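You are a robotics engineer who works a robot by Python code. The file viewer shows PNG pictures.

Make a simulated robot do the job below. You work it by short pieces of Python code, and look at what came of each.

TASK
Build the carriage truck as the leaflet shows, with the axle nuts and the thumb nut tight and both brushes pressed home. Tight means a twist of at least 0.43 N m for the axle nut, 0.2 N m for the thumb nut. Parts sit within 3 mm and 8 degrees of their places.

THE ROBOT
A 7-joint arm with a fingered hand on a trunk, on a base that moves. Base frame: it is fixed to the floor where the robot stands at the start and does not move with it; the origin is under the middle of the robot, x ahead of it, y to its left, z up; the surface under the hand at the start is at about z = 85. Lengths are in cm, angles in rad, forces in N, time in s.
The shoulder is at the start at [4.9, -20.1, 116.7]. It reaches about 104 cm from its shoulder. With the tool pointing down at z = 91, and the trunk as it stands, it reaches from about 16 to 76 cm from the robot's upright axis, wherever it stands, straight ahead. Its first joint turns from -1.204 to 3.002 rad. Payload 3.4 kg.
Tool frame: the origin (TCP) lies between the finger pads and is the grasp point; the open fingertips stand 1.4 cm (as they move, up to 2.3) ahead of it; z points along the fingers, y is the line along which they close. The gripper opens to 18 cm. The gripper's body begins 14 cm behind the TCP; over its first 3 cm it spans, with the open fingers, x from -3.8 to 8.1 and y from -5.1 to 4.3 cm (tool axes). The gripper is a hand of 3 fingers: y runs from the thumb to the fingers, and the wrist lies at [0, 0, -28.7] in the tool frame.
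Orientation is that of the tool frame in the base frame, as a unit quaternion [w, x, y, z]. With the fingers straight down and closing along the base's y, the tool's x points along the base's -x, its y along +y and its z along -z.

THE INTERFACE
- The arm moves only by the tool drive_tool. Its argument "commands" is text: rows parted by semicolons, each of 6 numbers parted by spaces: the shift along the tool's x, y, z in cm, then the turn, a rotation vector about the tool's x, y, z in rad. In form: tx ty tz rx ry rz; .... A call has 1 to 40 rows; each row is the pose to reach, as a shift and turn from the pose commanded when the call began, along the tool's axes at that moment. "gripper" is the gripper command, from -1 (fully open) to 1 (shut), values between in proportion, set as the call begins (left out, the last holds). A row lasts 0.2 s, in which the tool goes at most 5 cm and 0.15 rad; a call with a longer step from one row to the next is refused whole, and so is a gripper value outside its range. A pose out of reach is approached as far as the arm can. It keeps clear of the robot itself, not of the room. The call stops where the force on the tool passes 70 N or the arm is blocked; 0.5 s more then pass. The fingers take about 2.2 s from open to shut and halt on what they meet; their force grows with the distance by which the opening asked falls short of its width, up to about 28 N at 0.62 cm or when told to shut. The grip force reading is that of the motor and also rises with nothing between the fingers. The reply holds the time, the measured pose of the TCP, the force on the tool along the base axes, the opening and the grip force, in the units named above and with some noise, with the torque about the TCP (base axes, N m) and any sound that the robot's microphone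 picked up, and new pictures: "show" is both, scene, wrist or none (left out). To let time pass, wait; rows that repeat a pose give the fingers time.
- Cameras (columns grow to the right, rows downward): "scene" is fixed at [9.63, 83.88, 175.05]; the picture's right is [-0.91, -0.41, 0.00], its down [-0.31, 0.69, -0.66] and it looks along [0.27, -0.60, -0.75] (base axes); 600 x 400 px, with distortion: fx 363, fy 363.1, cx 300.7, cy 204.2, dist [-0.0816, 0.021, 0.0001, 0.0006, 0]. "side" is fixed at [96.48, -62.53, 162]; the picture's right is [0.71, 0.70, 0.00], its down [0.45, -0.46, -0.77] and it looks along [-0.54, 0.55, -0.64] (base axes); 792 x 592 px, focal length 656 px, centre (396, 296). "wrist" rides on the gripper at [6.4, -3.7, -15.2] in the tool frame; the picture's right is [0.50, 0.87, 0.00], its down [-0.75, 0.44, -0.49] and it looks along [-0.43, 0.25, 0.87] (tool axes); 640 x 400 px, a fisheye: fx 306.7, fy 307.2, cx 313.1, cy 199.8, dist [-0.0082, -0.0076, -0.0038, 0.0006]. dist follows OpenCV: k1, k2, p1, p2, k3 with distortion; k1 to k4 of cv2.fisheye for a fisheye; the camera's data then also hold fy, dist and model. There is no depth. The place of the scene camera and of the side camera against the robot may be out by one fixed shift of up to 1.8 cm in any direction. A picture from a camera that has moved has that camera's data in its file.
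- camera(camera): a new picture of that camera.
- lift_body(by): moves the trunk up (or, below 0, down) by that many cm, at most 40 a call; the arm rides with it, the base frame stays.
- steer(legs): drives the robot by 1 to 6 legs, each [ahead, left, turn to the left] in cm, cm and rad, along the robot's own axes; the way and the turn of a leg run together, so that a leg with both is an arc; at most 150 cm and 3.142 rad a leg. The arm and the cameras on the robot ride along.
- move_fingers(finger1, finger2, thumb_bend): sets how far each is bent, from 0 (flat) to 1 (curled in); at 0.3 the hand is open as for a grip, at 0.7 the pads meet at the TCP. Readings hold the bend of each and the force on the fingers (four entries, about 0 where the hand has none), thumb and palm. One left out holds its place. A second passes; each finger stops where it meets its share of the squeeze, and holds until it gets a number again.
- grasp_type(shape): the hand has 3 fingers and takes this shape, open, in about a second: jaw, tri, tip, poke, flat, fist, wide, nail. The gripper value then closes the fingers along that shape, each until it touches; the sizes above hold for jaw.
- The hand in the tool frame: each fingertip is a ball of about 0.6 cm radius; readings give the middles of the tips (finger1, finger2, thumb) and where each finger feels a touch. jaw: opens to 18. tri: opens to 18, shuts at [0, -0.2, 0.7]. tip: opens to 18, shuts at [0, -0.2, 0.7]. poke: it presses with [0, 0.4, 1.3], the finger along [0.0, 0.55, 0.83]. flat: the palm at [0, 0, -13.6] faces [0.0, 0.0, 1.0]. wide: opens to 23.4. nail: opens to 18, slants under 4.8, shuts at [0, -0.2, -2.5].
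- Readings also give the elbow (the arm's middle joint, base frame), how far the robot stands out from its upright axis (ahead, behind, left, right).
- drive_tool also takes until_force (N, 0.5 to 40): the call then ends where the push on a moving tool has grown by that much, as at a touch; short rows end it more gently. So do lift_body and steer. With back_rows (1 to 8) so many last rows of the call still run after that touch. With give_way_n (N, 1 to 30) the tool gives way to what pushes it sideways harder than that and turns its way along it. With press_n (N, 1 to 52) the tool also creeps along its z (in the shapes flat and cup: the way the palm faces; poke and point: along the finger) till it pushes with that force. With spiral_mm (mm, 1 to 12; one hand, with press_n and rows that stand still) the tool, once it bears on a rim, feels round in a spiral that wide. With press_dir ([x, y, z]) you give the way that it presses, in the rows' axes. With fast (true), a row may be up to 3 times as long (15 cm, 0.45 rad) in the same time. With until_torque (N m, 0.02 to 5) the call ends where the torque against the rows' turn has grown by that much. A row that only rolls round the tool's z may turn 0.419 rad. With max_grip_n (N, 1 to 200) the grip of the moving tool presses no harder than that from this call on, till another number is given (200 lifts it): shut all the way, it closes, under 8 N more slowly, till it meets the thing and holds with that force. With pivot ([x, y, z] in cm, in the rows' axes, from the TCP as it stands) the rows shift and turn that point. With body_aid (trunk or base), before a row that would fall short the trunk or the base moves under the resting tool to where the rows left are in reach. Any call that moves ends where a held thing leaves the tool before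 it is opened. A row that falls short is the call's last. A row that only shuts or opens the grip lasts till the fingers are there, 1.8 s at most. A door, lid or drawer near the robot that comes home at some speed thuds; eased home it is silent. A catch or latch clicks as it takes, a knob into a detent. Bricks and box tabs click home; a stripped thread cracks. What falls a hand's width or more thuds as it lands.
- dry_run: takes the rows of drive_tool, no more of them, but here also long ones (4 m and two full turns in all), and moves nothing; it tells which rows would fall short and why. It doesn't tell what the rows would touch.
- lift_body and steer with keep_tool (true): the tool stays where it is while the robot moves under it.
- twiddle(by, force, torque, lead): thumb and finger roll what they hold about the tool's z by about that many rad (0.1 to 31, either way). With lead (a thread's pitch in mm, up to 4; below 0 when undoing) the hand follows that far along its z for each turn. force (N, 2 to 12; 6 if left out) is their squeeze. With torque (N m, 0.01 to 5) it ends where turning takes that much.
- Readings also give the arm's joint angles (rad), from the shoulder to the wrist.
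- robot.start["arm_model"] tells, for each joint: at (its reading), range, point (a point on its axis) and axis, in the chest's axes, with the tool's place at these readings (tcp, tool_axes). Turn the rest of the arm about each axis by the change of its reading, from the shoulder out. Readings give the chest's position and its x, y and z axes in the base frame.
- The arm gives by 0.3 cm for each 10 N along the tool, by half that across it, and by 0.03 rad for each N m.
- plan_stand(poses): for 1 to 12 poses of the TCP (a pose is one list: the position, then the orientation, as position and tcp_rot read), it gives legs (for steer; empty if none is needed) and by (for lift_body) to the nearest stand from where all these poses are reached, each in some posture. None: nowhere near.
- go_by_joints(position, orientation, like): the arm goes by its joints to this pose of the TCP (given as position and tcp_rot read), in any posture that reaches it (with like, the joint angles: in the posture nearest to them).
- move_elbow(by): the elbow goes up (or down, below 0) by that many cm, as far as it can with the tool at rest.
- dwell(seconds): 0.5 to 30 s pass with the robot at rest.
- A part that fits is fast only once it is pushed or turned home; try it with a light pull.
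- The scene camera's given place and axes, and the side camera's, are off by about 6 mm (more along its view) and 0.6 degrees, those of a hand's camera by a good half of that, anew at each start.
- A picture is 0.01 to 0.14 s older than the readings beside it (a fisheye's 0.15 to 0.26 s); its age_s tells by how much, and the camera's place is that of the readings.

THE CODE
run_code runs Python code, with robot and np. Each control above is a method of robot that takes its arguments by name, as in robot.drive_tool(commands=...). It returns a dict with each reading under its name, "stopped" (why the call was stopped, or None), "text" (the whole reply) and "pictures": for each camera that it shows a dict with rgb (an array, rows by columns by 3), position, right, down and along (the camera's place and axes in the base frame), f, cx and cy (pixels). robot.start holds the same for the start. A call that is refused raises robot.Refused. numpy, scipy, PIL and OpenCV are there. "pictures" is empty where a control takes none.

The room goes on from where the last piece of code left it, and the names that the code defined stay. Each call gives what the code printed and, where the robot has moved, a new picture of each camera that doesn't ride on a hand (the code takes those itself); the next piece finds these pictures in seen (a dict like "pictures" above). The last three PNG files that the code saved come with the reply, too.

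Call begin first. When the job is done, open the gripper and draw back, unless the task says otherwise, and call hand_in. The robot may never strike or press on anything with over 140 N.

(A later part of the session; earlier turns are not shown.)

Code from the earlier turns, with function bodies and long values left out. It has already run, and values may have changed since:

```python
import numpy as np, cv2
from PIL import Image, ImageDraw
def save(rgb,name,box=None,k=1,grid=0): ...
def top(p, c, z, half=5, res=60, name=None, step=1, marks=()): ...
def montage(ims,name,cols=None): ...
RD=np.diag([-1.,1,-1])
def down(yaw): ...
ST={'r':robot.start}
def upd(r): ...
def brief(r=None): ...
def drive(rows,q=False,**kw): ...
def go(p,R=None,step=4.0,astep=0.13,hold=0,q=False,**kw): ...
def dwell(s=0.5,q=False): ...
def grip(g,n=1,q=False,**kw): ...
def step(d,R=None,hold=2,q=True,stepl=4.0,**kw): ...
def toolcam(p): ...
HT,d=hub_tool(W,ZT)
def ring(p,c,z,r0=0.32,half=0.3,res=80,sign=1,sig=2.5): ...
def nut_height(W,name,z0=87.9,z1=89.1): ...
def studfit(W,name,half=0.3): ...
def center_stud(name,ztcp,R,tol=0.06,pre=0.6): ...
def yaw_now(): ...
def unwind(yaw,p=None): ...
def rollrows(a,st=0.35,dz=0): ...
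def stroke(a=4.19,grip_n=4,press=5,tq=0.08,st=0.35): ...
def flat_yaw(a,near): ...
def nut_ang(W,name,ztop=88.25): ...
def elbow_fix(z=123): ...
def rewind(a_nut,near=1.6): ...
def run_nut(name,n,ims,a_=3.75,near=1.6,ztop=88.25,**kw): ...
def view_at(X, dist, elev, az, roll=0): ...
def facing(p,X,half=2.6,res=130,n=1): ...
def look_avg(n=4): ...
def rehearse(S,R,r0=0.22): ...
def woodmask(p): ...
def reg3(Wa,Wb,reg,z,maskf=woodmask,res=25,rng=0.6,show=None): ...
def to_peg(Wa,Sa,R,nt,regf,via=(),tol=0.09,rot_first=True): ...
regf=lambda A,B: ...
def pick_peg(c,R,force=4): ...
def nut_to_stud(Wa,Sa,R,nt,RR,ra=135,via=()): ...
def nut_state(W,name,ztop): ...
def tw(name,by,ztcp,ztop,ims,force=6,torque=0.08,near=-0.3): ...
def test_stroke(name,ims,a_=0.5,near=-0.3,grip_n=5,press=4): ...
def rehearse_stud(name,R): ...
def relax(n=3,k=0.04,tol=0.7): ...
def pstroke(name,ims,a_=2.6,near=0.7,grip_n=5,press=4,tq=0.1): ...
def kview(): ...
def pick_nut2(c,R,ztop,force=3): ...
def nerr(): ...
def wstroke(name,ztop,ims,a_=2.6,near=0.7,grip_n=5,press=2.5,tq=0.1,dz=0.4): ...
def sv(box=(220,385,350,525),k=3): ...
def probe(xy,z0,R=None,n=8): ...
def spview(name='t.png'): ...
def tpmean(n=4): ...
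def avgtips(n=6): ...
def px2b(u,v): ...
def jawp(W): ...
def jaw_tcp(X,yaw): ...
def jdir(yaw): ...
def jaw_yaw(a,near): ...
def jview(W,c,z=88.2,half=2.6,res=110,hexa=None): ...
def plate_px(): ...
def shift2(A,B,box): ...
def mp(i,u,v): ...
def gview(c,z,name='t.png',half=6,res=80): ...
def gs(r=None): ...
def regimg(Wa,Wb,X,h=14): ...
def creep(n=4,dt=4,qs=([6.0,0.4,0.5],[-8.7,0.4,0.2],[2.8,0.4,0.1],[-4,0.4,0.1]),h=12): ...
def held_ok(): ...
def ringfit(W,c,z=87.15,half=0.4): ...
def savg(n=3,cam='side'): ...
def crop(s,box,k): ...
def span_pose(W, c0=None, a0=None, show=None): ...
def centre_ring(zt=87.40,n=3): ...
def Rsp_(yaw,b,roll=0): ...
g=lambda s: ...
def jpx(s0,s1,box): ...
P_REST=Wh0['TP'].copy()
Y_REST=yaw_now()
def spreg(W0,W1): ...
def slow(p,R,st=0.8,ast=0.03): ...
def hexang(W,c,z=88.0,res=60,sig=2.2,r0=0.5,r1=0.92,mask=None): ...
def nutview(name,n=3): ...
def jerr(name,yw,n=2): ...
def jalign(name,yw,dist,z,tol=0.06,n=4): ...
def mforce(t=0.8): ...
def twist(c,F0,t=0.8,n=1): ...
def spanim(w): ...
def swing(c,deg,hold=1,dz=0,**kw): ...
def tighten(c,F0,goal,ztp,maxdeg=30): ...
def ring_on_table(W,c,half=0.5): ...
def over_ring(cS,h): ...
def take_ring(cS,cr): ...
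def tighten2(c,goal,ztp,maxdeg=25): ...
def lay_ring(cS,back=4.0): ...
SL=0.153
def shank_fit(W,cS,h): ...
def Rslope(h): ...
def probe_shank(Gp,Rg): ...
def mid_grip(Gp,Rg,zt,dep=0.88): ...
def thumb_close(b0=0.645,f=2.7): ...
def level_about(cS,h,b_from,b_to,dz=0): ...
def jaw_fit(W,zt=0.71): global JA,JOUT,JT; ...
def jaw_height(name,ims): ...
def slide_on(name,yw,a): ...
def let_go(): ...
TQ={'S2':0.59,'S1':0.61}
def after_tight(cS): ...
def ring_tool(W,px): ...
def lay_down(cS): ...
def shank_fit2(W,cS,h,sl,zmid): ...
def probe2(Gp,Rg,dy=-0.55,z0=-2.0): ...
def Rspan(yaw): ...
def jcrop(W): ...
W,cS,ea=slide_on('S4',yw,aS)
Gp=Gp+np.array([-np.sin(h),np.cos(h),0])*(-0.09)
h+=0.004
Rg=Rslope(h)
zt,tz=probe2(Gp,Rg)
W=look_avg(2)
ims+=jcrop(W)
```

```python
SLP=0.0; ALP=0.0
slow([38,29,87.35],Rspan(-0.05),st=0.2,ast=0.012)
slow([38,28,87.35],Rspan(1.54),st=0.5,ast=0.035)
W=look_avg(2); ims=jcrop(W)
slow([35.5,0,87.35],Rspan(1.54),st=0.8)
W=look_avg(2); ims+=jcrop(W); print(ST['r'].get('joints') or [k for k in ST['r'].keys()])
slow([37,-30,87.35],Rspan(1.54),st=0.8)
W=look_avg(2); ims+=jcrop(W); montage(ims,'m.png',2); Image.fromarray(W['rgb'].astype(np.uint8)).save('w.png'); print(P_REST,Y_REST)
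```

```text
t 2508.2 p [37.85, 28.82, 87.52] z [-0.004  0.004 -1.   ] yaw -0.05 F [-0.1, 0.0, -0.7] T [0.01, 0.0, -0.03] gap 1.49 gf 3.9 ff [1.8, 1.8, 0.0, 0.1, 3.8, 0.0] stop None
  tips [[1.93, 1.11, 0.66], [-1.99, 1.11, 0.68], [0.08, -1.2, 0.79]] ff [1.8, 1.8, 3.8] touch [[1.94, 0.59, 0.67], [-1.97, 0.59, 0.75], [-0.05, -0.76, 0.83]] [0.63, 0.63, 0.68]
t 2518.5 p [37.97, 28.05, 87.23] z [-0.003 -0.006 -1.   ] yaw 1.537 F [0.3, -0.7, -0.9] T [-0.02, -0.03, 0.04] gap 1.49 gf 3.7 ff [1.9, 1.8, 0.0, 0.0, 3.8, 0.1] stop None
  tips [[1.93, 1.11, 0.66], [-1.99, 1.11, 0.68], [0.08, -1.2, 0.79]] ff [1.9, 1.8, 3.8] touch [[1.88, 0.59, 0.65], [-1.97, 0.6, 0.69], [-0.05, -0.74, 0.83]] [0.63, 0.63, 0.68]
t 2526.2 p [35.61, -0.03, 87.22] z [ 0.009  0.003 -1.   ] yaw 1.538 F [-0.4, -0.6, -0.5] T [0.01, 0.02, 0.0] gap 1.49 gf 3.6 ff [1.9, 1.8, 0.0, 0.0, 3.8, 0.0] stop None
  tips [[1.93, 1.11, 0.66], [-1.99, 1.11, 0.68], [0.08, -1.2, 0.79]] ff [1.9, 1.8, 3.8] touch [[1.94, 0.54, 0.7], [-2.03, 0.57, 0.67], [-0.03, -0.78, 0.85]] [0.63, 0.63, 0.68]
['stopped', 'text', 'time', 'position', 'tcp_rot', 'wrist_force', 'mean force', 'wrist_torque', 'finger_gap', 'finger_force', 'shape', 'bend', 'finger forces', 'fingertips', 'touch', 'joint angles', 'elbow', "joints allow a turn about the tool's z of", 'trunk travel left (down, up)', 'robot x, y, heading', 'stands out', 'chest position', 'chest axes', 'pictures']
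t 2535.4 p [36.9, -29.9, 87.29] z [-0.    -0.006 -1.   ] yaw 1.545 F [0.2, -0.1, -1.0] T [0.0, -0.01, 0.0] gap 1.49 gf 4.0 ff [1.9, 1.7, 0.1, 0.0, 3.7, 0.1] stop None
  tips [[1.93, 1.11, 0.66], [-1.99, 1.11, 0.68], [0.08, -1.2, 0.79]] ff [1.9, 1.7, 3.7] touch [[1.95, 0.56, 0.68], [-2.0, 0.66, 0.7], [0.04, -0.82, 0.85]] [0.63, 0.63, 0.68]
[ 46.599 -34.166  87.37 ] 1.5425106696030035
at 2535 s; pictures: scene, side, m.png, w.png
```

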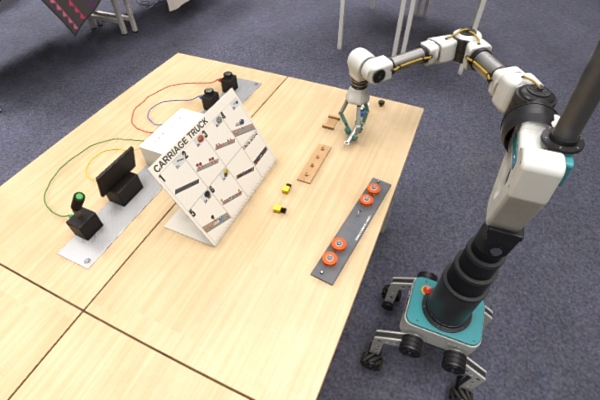

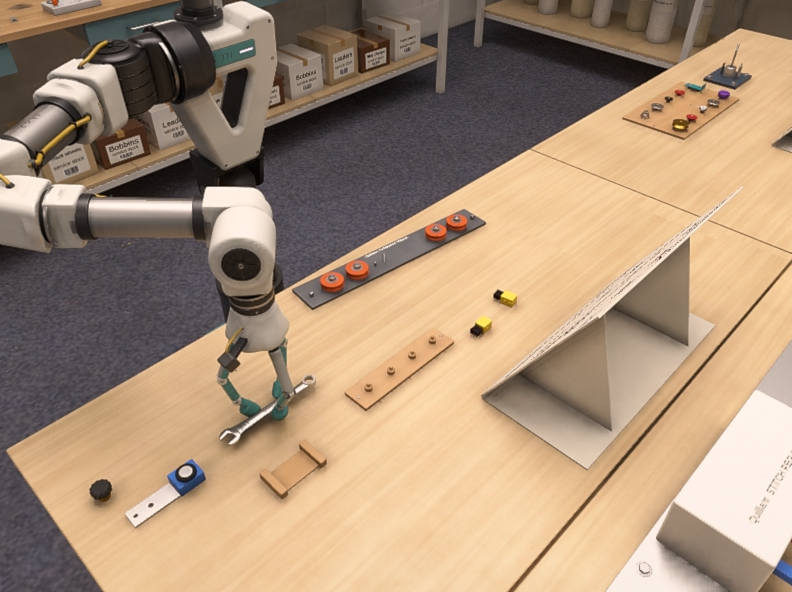

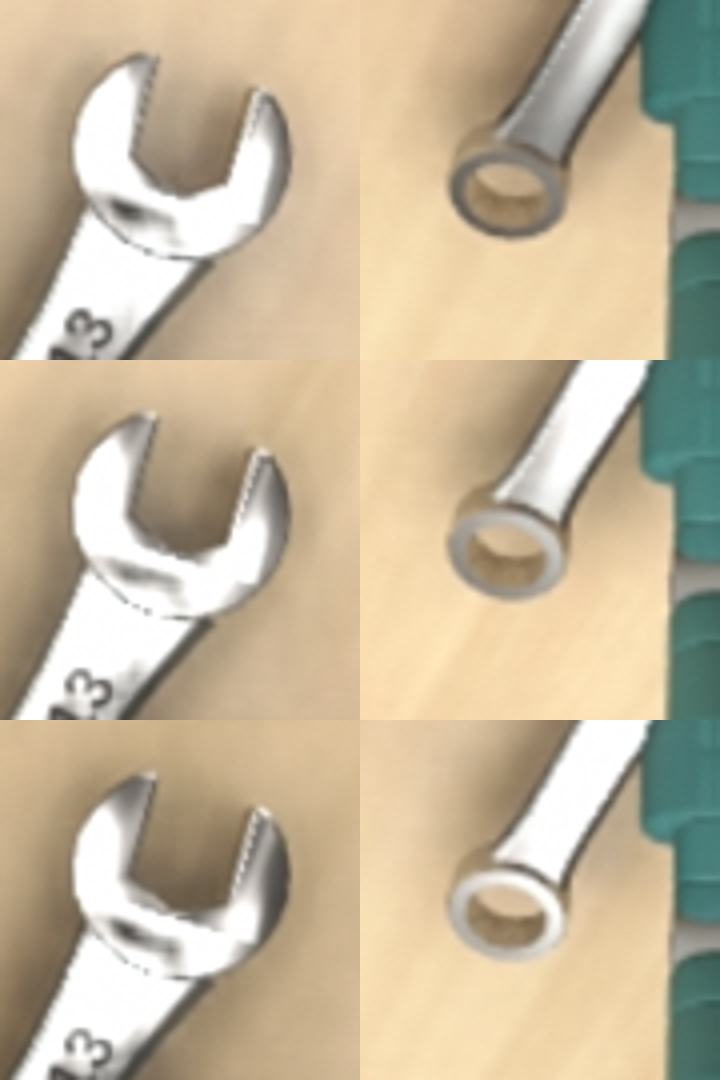

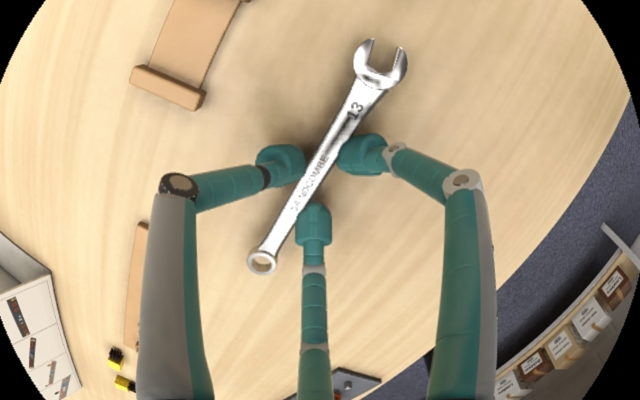

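```python
slow([38,-30,88.5],Rspan(1.5425),st=0.25)
slow([46.6,-34.17,88.4],Rspan(1.5425),st=0.5)
W=look_avg(3); save(top(W,(47,-34.5),86.45,half=10,res=45),'t.png'); print(W['TP'])
```

```text
t 2537.3 p [38.0, -29.88, 88.61] z [-0.004  0.004 -1.   ] yaw 1.548 F [-0.2, -0.9, -0.7] T [0.0, 0.01, 0.01] gap 1.49 gf 4.5 ff [1.9, 1.8, 0.0, 0.0, 3.7, 0.0] stop None
  tips [[1.93, 1.11, 0.66], [-1.99, 1.11, 0.68], [0.08, -1.2, 0.79]] ff [1.9, 1.8, 3.7] touch [[1.89, 0.57, 0.69], [-2.02, 0.59, 0.66], [-0.02, -0.81, 0.81]] [0.63, 0.63, 0.68]
t 2541.9 p [46.61, -34.36, 88.31] z [ 0.004  0.001 -1.   ] yaw 1.537 F [0.1, 0.5, -0.3] T [0.01, 0.0, 0.0] gap 1.49 gf 3.5 ff [1.9, 1.8, 0.0, 0.0, 3.7, 0.1] stop None
  tips [[1.93, 1.11, 0.66], [-1.99, 1.11, 0.68], [0.08, -1.2, 0.79]] ff [1.9, 1.8, 3.7] touch [[1.97, 0.62, 0.72], [-2.04, 0.61, 0.66], [0.02, -0.88, 0.75]] [0.63, 0.63, 0.68]
[ 46.625 -34.384  88.288]
at 2542 s; pictures: scene, side, t.png
```

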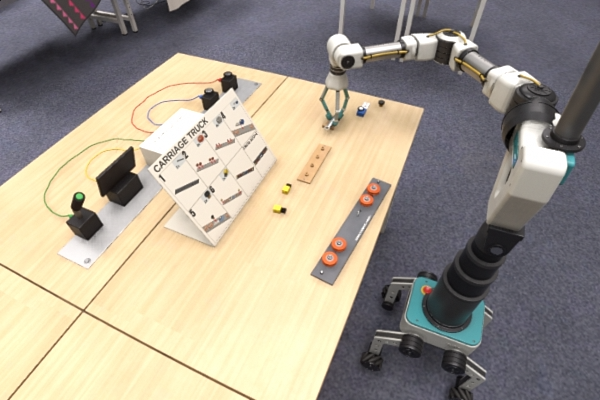

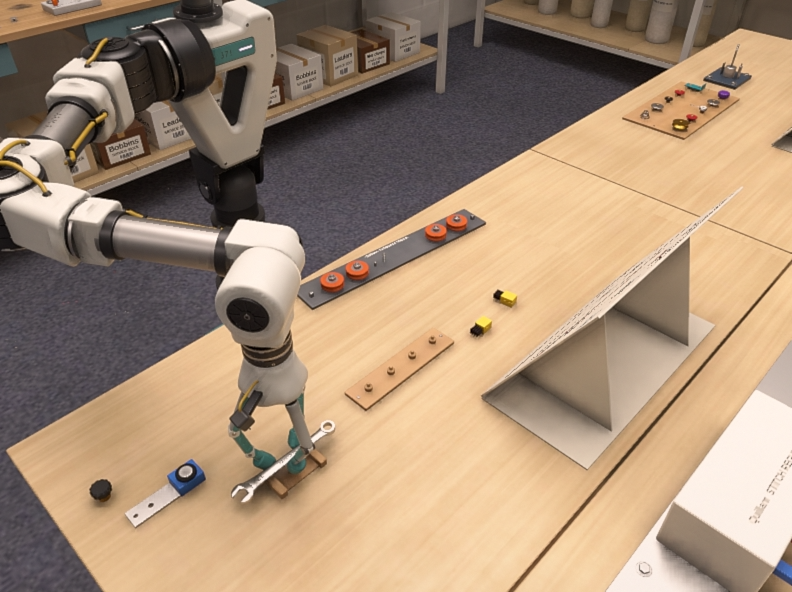

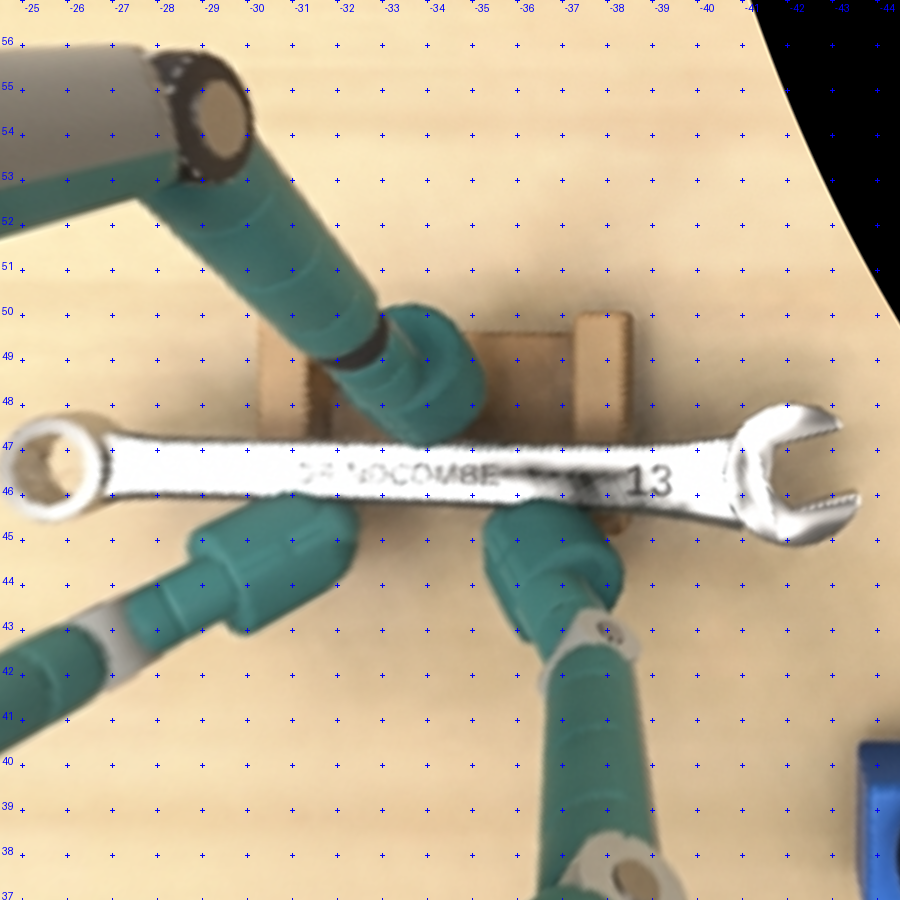

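```python
step([0,0.17,-0.5],stepl=0.15); print(tpmean(1))
for k in range(6):
    r=step([0,0,-0.13],stepl=0.05,until_force=2.2); F,T=mforce(); print(tpmean(1).round(2),F.round(1),r['stopped']); gs()
    if F[2]>0.0 or r['stopped']: break
```

```text
[ 46.591 -34.298  87.842]
[ 46.58 -34.12  87.67] [-0.2  0.2 -0.8] None
  tips [[1.93, 1.11, 0.66], [-1.99, 1.11, 0.68], [0.08, -1.2, 0.79]] ff [1.9, 1.7, 3.6] touch [[1.98, 0.63, 0.74], [-2.03, 0.56, 0.78], [-0.01, -0.77, 0.75]] [0.63, 0.63, 0.68]
[ 46.55 -34.23  87.64] [ 0.4 -0.1 -0.5] None
  tips [[1.93, 1.11, 0.66], [-1.99, 1.11, 0.68], [0.08, -1.2, 0.79]] ff [1.9, 1.8, 3.7] touch [[1.92, 0.57, 0.68], [-2.0, 0.57, 0.72], [0.07, -0.87, 0.79]] [0.63, 0.63, 0.68]
[ 46.63 -34.18  87.41] [ 0.2  0.  -0.2] None
  tips [[1.93, 1.11, 0.66], [-1.99, 1.11, 0.68], [0.08, -1.2, 0.79]] ff [1.8, 1.9, 3.8] touch [[1.96, 0.63, 0.62], [-2.0, 0.57, 0.7], [0.06, -0.81, 0.87]] [0.63, 0.63, 0.68]
[ 46.56 -34.21  87.37] [0.4 0.3 0.8] None
  tips [[1.93, 1.11, 0.66], [-1.99, 1.11, 0.68], [0.08, -1.2, 0.79]] ff [2.0, 1.8, 4.0] touch [[1.89, 0.59, 0.72], [-2.0, 0.65, 0.68], [-0.05, -0.79, 0.75]] [0.63, 0.63, 0.68]
at 2551 s; pictures: scene, side
```

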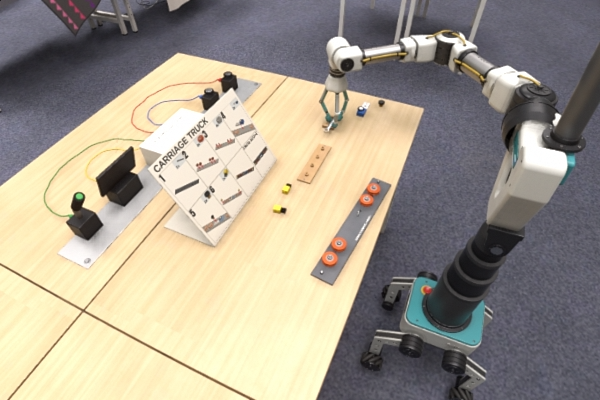

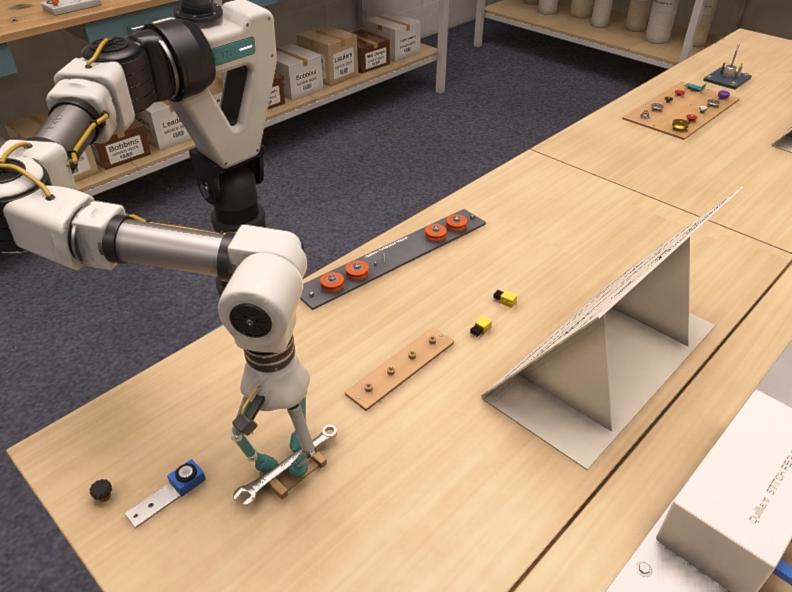

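```python
for b in (0.668,0.65,0.62): upd(robot.move_fingers(thumb_bend=b))
gs(); step([-0.4,0,0.0],stepl=0.1); gs(); step([0,0,3],stepl=0.3,until_force=3); brief()
step([0,0,4],stepl=1.5); grip(0.0,q=True)
go([40,-44,96],down(0.9),q=True,step=2); brief()
W=look_avg(3); Image.fromarray(W['rgb'].astype(np.uint8)).save('w.png'); save(crop(savg(),(70,410,350,540),4),'s.png'); print(ST['r']['joint angles'],ST['r']['elbow'])
```

```text
tips [[1.93, 1.11, 0.66], [-1.93, 1.04, 0.7], [-0.03, -2.34, 0.66]] ff [0.1, 0.0, 0.0] touch None [0.63, 0.63, 0.62]
  tips [[1.93, 1.11, 0.66], [-1.93, 1.04, 0.7], [-0.03, -2.34, 0.66]] ff [0.0, 0.0, 0.0] touch None [0.63, 0.63, 0.62]
t 2557.9 p [46.3, -34.21, 90.36] z [ 0.007  0.001 -1.   ] yaw 1.537 F [0.1, 0.3, -0.7] T [-0.01, 0.0, -0.01] gap 2.49 gf 0.1 ff [0.1, 0.0, 0.0, 0.0, 0.0, 0.0] stop None
t 2562.1 p [39.99, -44.27, 96.14] z [-0.008  0.003 -1.   ] yaw 0.898 F [-0.2, -0.1, 0.1] T [0.03, 0.04, -0.03] gap 8.94 gf 0.0 ff [0.1, 0.0, 0.0, 0.0, 0.0, 0.0] stop None
[1.745, 1.157, -1.569, 1.639, 1.618, -1.674, -1.979] [4.06, -51.5, 121.95]
at 2562 s; pictures: scene, side, w.png, s.png
```

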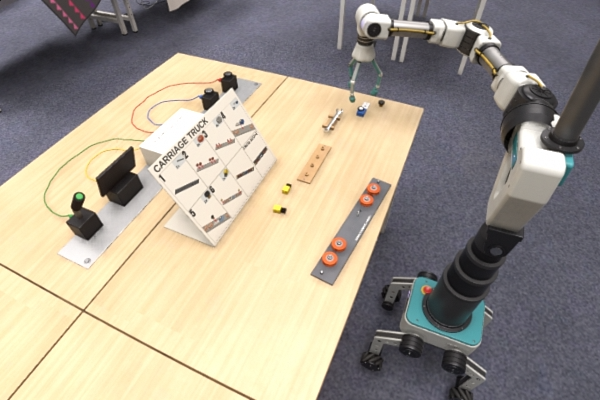

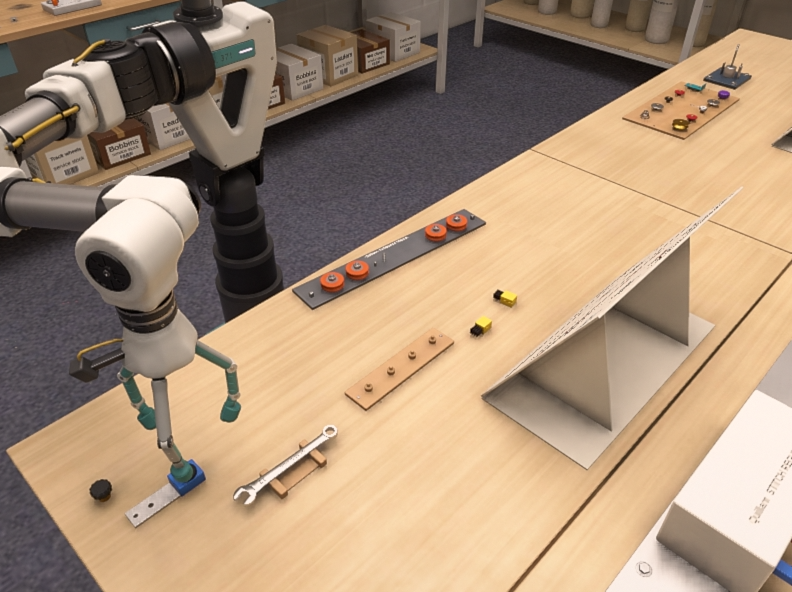

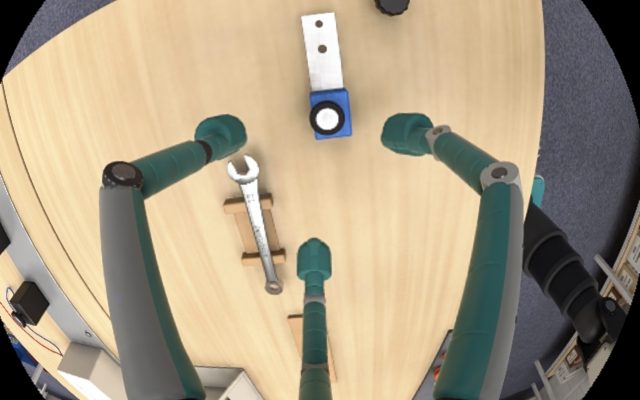

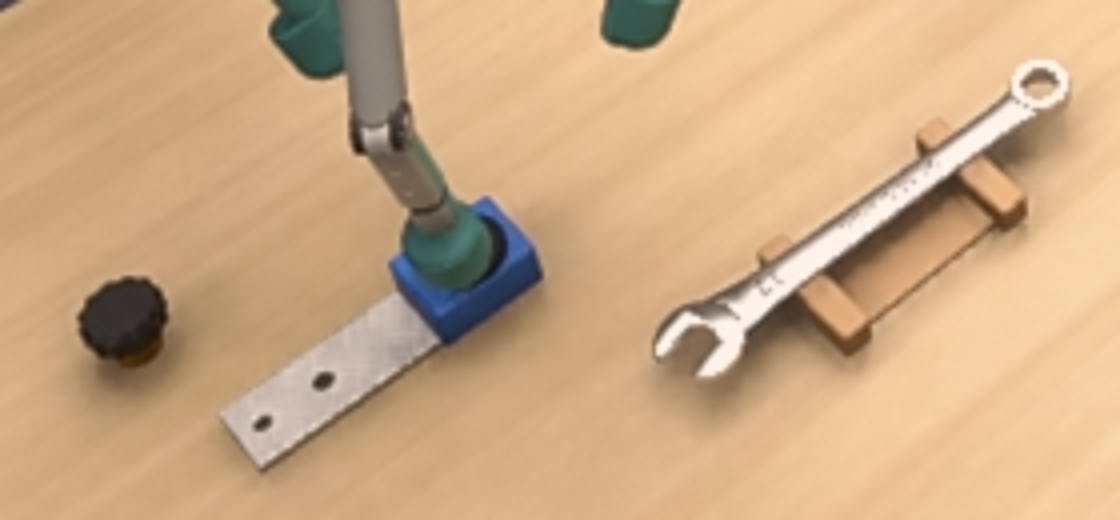

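```python
V=[]
for p,yw_ in (((38,-47.5,92),1.05),((38.5,-52,92),1.05),((32,-51,92),0.6)):
    go(p,down(yw_),q=True,step=2,hold=3); V.append(look_avg(3)); brief()
save(top(V[0],(38.5,-49),85.2,half=8,res=55),'a.png'); save(top(V[1],(38.5,-49),85.2,half=8,res=55),'b.png')
montage([Image.fromarray(v['rgb'].astype(np.uint8)) for v in V],'c.png',2)
```

```text
t 2563.3 p [38.09, -47.36, 91.88] z [ 0.007 -0.008 -1.   ] yaw 1.054 F [0.1, -0.9, -0.1] T [0.03, 0.02, -0.01] gap 8.94 gf 0.0 ff [0.1, 0.0, 0.0, 0.0, 0.0, 0.0] stop None
t 2564.7 p [38.46, -52.05, 92.14] z [ 0.001  0.003 -1.   ] yaw 1.047 F [-0.2, -0.4, 0.0] T [-0.01, 0.04, 0.0] gap 8.94 gf 0.1 ff [0.0, 0.1, 0.0, 0.0, 0.0, 0.1] stop None
t 2566.2 p [31.79, -51.05, 92.11] z [ 0.  0. -1.] yaw 0.601 F [0.5, -0.5, -0.5] T [-0.03, -0.01, 0.0] gap 8.94 gf 0.1 ff [0.0, 0.0, 0.0, 0.0, 0.0, 0.0] stop None
at 2566 s; pictures: scene, side, a.png, b.png, c.png
```

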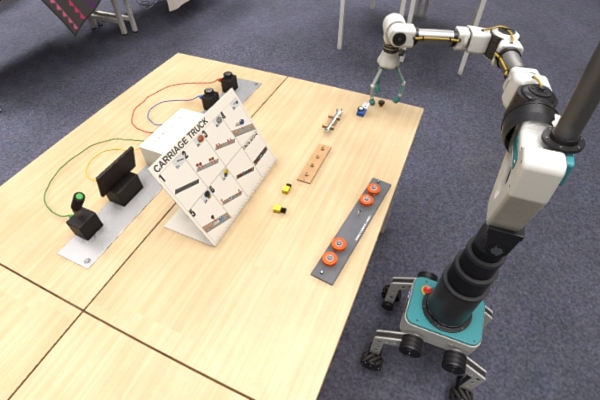

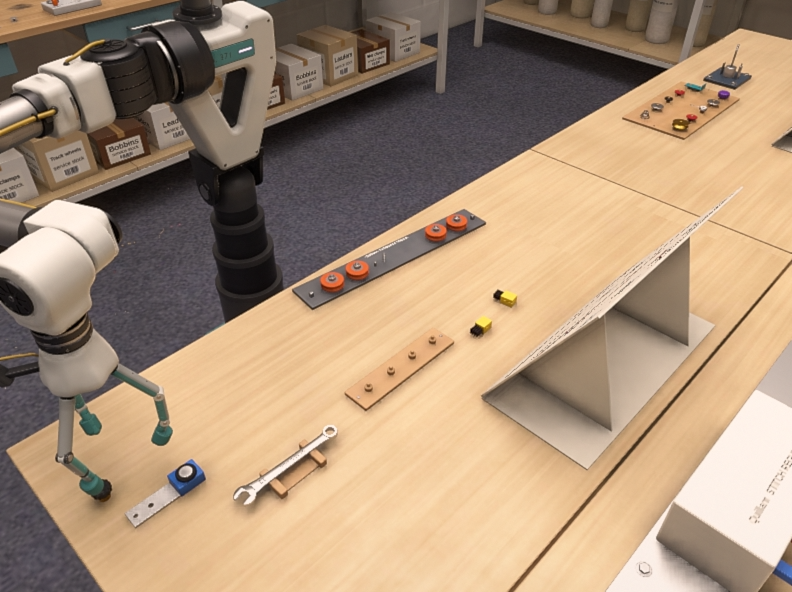

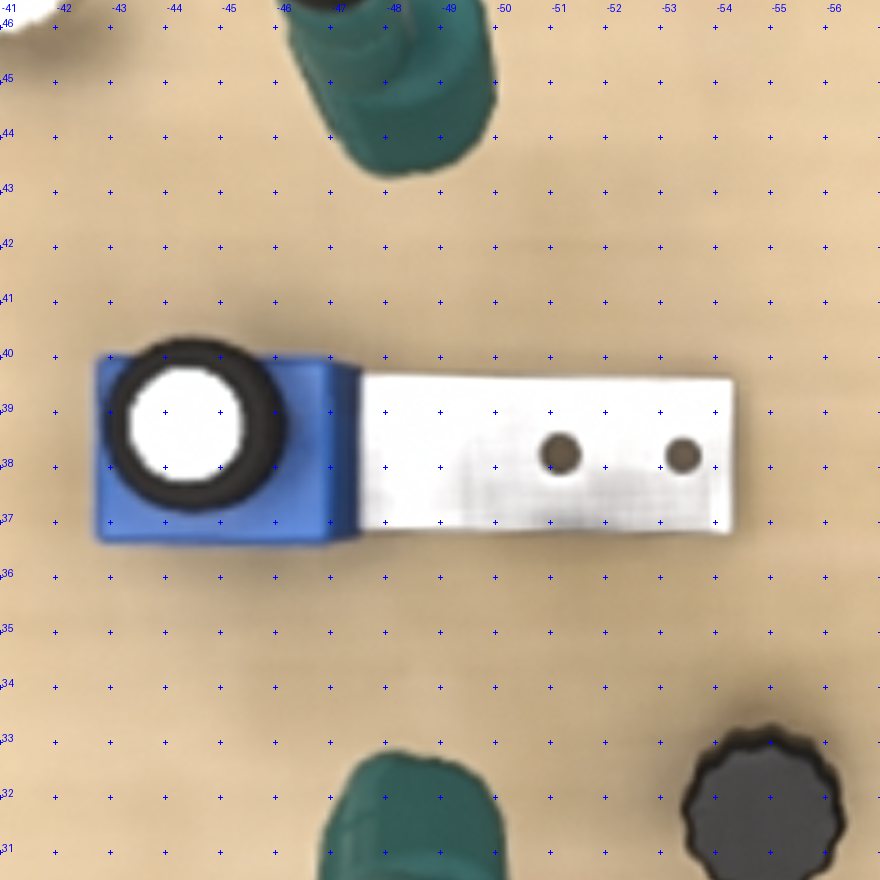

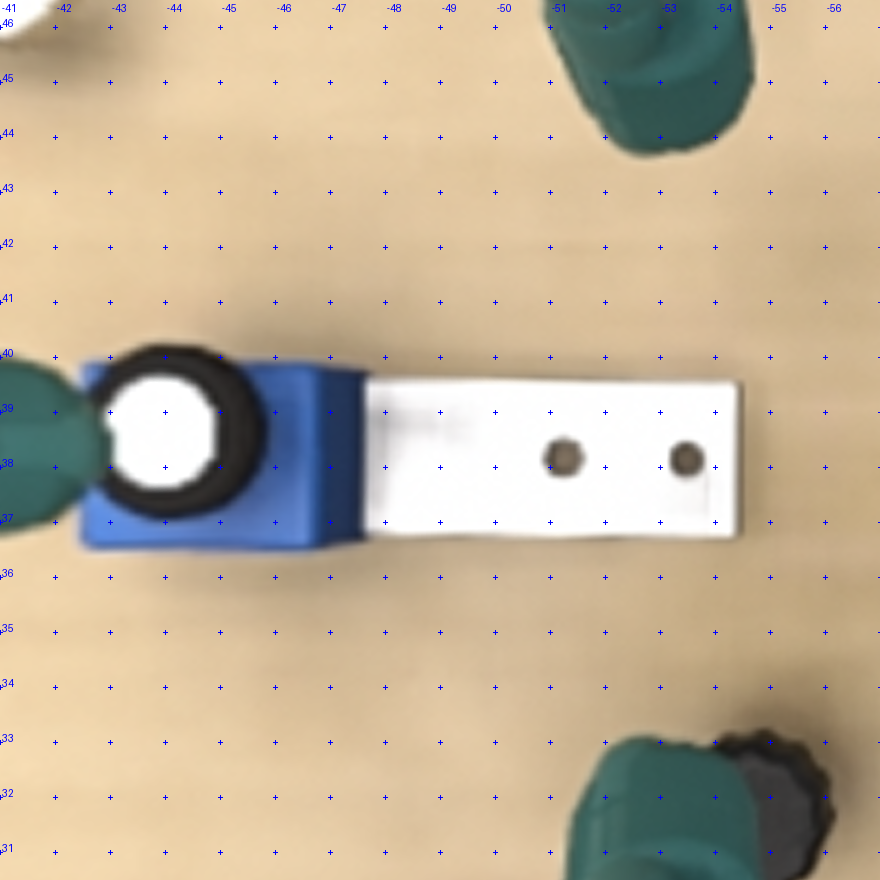

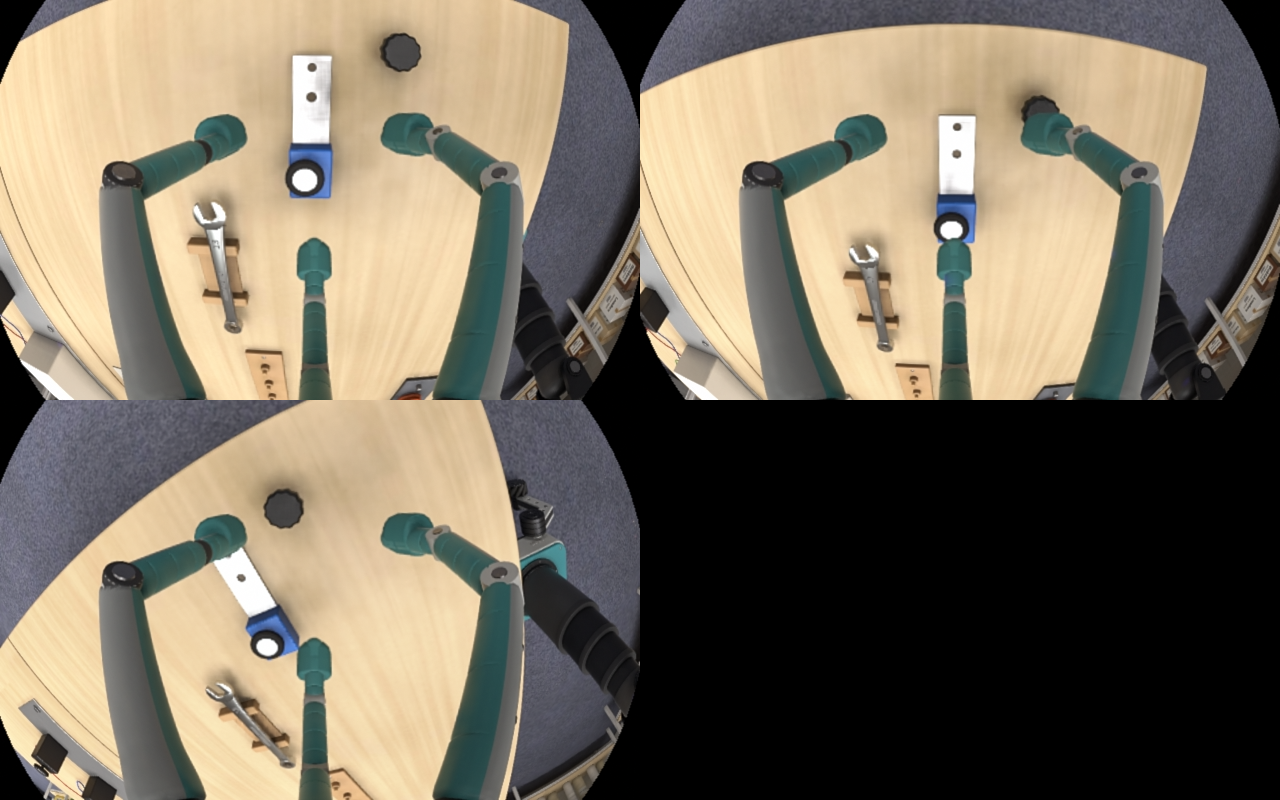

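```python
print(RD)
grip(0.38,q=True,max_grip_n=7)
go([38.3,-45.6,92],down(1.035),q=True,step=2); go([38.3,-45.6,89.0],down(1.035),q=True,step=1,hold=3); gs()
W=look_avg(3); print(W['TP']); save(top(W,(38.3,-46),86.85,half=4.5,res=100),'a.png'); Image.fromarray(W['rgb'].astype(np.uint8)).save('w.png'); save(crop(savg(),(110,430,240,535),7),'s.png')
```

```text
[[-1.  0.  0.]
 [ 0.  1.  0.]
 [ 0.  0. -1.]]
  tips [[2.94, 1.7, 0.62], [-2.91, 1.73, 0.68], [-0.07, -3.41, 0.81]] ff [0.0, 0.0, 0.0] touch None [0.58, 0.58, 0.58]
[ 38.492 -45.491  89.033]
at 2570 s; pictures: scene, side, a.png, w.png, s.png
```

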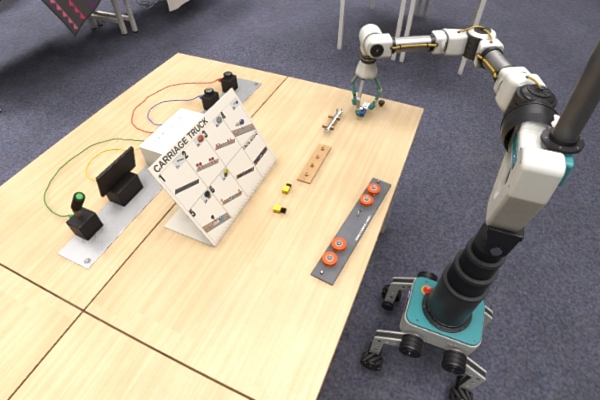

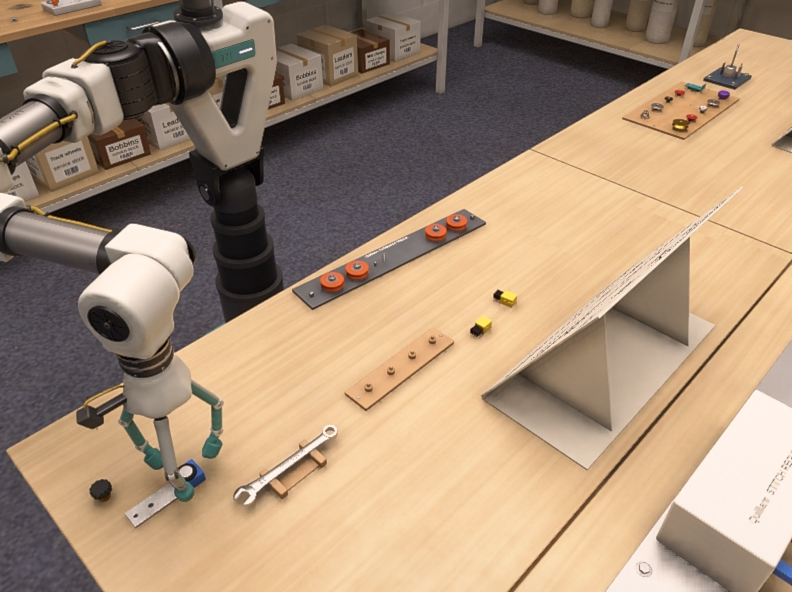

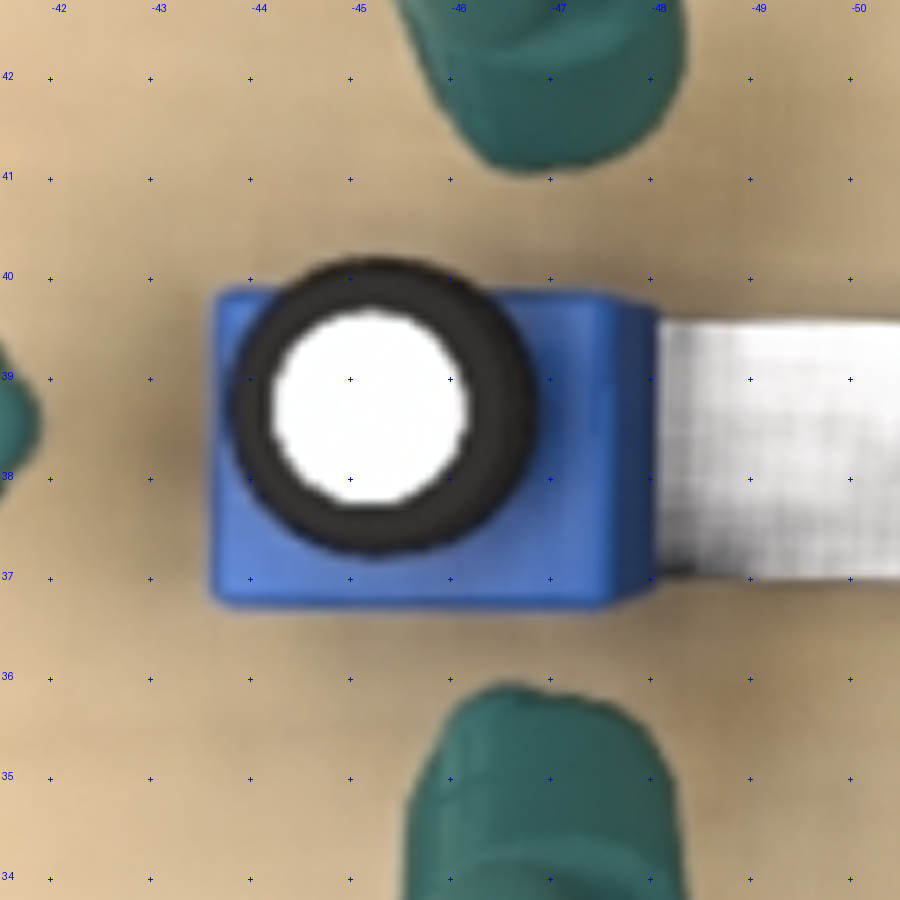

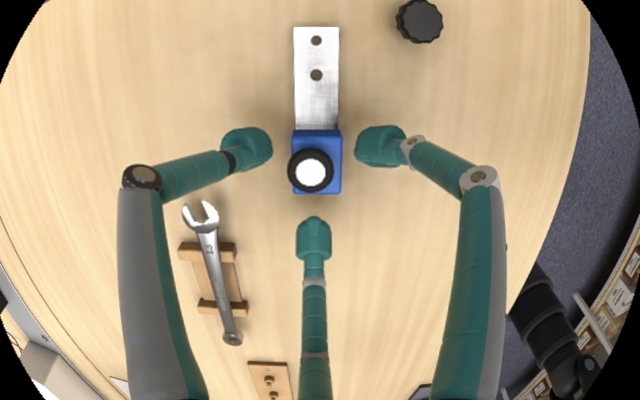

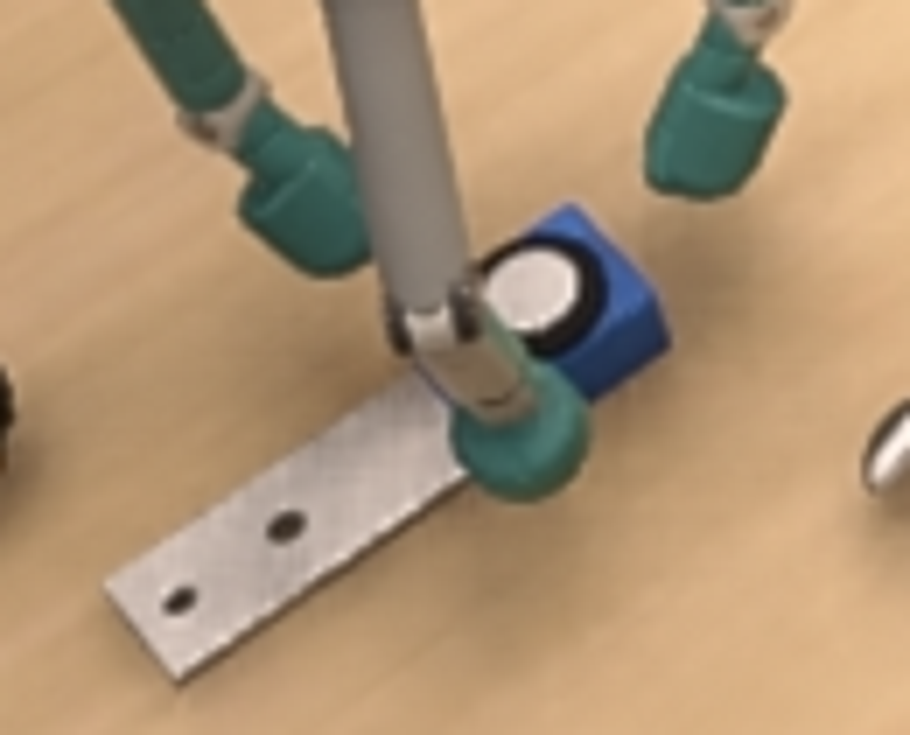

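```python
def holes(W,guess,z,half=0.5):
    out=[]
    for g,r0 in zip(guess,(0.37,0.32)):
        c,sc=ring(W,g,z,r0=r0,half=half,sign=-1,sig=2.0); out.append(c)
    return out
HG=[(38.2,-51.2),(38.17,-53.45)]
h1,h2=holes(W,HG,85.25); print(h1,h2,np.linalg.norm(h1-h2))
dv=(h2-h1)/np.linalg.norm(h2-h1)
OFFB=np.array([38.29,-45.55,0])-h1*[1,1,0]
for z in (87.6,86.72,86.72):
    W=look_avg(2); h1,h2=holes(W,HG,85.25); e=h1*[1,1,0]+OFFB+[0,0,z]-W['TP']; print(h1.round(2),h2.round(2),e.round(2))
    if z<87 and np.linalg.norm(e)<0.1: break
    step(e,stepl=0.25,until_force=2.5)
gs()
r=drive([np.zeros(6)]*8,gripper=1,max_grip_n=7,q=False); gs(); print(mforce())
W=look_avg(2); print(holes(W,HG,85.25)); Image.fromarray(W['rgb'].astype(np.uint8)).save('w.png')
```

```text
[ 38.263 -51.25   85.25 ] [ 38.233 -53.488  85.25 ] 2.237701108280554
[ 38.26 -51.25  85.25] [ 38.23 -53.49  85.25] [-0.2  -0.06 -1.43]
[ 38.26 -51.18  85.25] [ 38.25 -53.41  85.25] [ 0.06  0.17 -0.79]
[ 38.24 -51.19  85.25] [ 38.22 -53.44  85.25] [-0.1  -0.03  0.02]
  tips [[2.94, 1.7, 0.62], [-2.91, 1.73, 0.68], [-0.07, -3.41, 0.81]] ff [0.1, 0.0, 0.0] touch None [0.58, 0.58, 0.58]
t 2577.0 p [38.41, -45.51, 86.68] z [ 0.  0. -1.] yaw 1.036 F [-0.5, 0.1, 0.0] T [-0.05, -0.01, 0.01] gap 3.43 gf 5.4 ff [4.0, 4.0, 0.0, 0.0, 3.9, 0.0] stop None
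  tips [[2.11, 1.23, 0.73], [-1.94, 1.11, 0.63], [0.02, -2.26, 0.73]] ff [4.0, 4.0, 3.9] touch [[1.89, 0.88, 0.75], [-1.44, 0.92, 0.7], [0.23, -1.8, 0.72]] [0.62, 0.63, 0.62]
(array([0.08, 0.2 , 0.07]), array([ 0.03,  0.04, -0.02]))
[array([ 38.15 , -51.325,  85.25 ]), array([ 38.133, -53.562,  85.25 ])]
at 2578 s; pictures: scene, side, w.png
```

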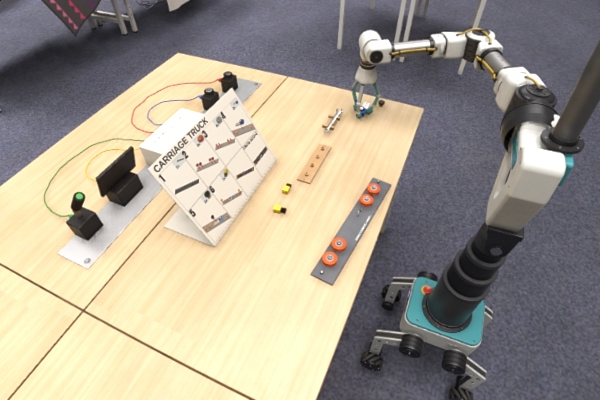

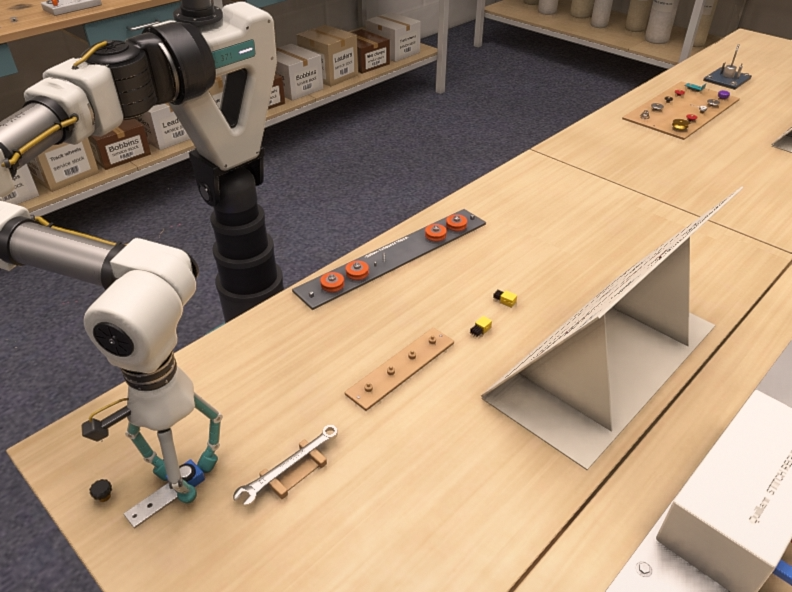

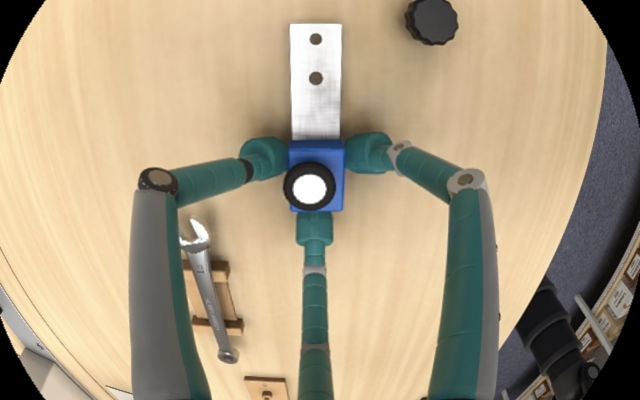

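```python
dwell(1,q=True); gs()
def holes_tool(W,zt,g=None):
    T=toolcam(W); g=HT if g is None else g
    hs=holes(T,[(RD@q)[:2] for q in g],-zt,half=0.3); return [RD@q for q in hs]
W=look_avg(3); hs=holes(W,HG,85.25); HT=[W['TR'].T@(q-W['TP']) for q in hs]; print(HT); ZH=HT[0][2]; HT0=holes_tool(W,ZH); print(HT0)
def boxcrop(W): return crop(W,(265,10,365,230),3)
ims=[boxcrop(W)]; s_a=savg()
step([0,0,0.7],stepl=0.1); gs(); print(mforce()); W=look_avg(3); print(holes_tool(W,ZH)); ims.append(boxcrop(W))
dwell(3,q=True); gs(); W=look_avg(3); print(holes_tool(W,ZH)); ims.append(boxcrop(W)); montage(ims,'m.png',3)
montage([crop(s_a,(110,450,230,535),5),crop(savg(),(110,450,230,535),5)],'s.png',2)
```

```text
tips [[2.19, 1.27, 0.78], [-1.94, 1.11, 0.63], [0.02, -2.26, 0.73]] ff [4.1, 4.1, 4.1] touch [[1.93, 0.87, 0.67], [-1.51, 0.89, 0.63], [0.19, -1.8, 0.68]] [0.62, 0.63, 0.62]
[array([ 5.077, -2.882,  1.483]), array([ 6.996, -4.032,  1.486])]
[array([ 5.077, -2.882,  1.483]), array([ 6.996, -4.032,  1.483])]
  tips [[2.14, 1.13, 0.68], [-1.94, 1.11, 0.63], [0.02, -2.26, 0.73]] ff [4.1, 4.1, 4.2] touch [[1.97, 0.9, 0.68], [-1.49, 0.89, 0.74], [0.22, -1.89, 0.7]] [0.62, 0.63, 0.62]
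(array([ 0.11,  0.05, -0.42]), array([ 0.03,  0.02, -0.01]))
[array([ 5.089, -2.857,  1.483]), array([ 7.021, -3.982,  1.483])]
  tips [[2.14, 1.13, 0.68], [-1.92, 1.18, 0.73], [0.02, -2.26, 0.73]] ff [4.4, 3.9, 4.0] touch [[1.94, 0.95, 0.71], [-1.48, 0.94, 0.68], [0.22, -1.81, 0.67]] [0.62, 0.63, 0.62]
[array([ 5.064, -2.87 ,  1.483]), array([ 6.984, -4.02 ,  1.483])]
at 2585 s; pictures: scene, side, m.png, s.png
```

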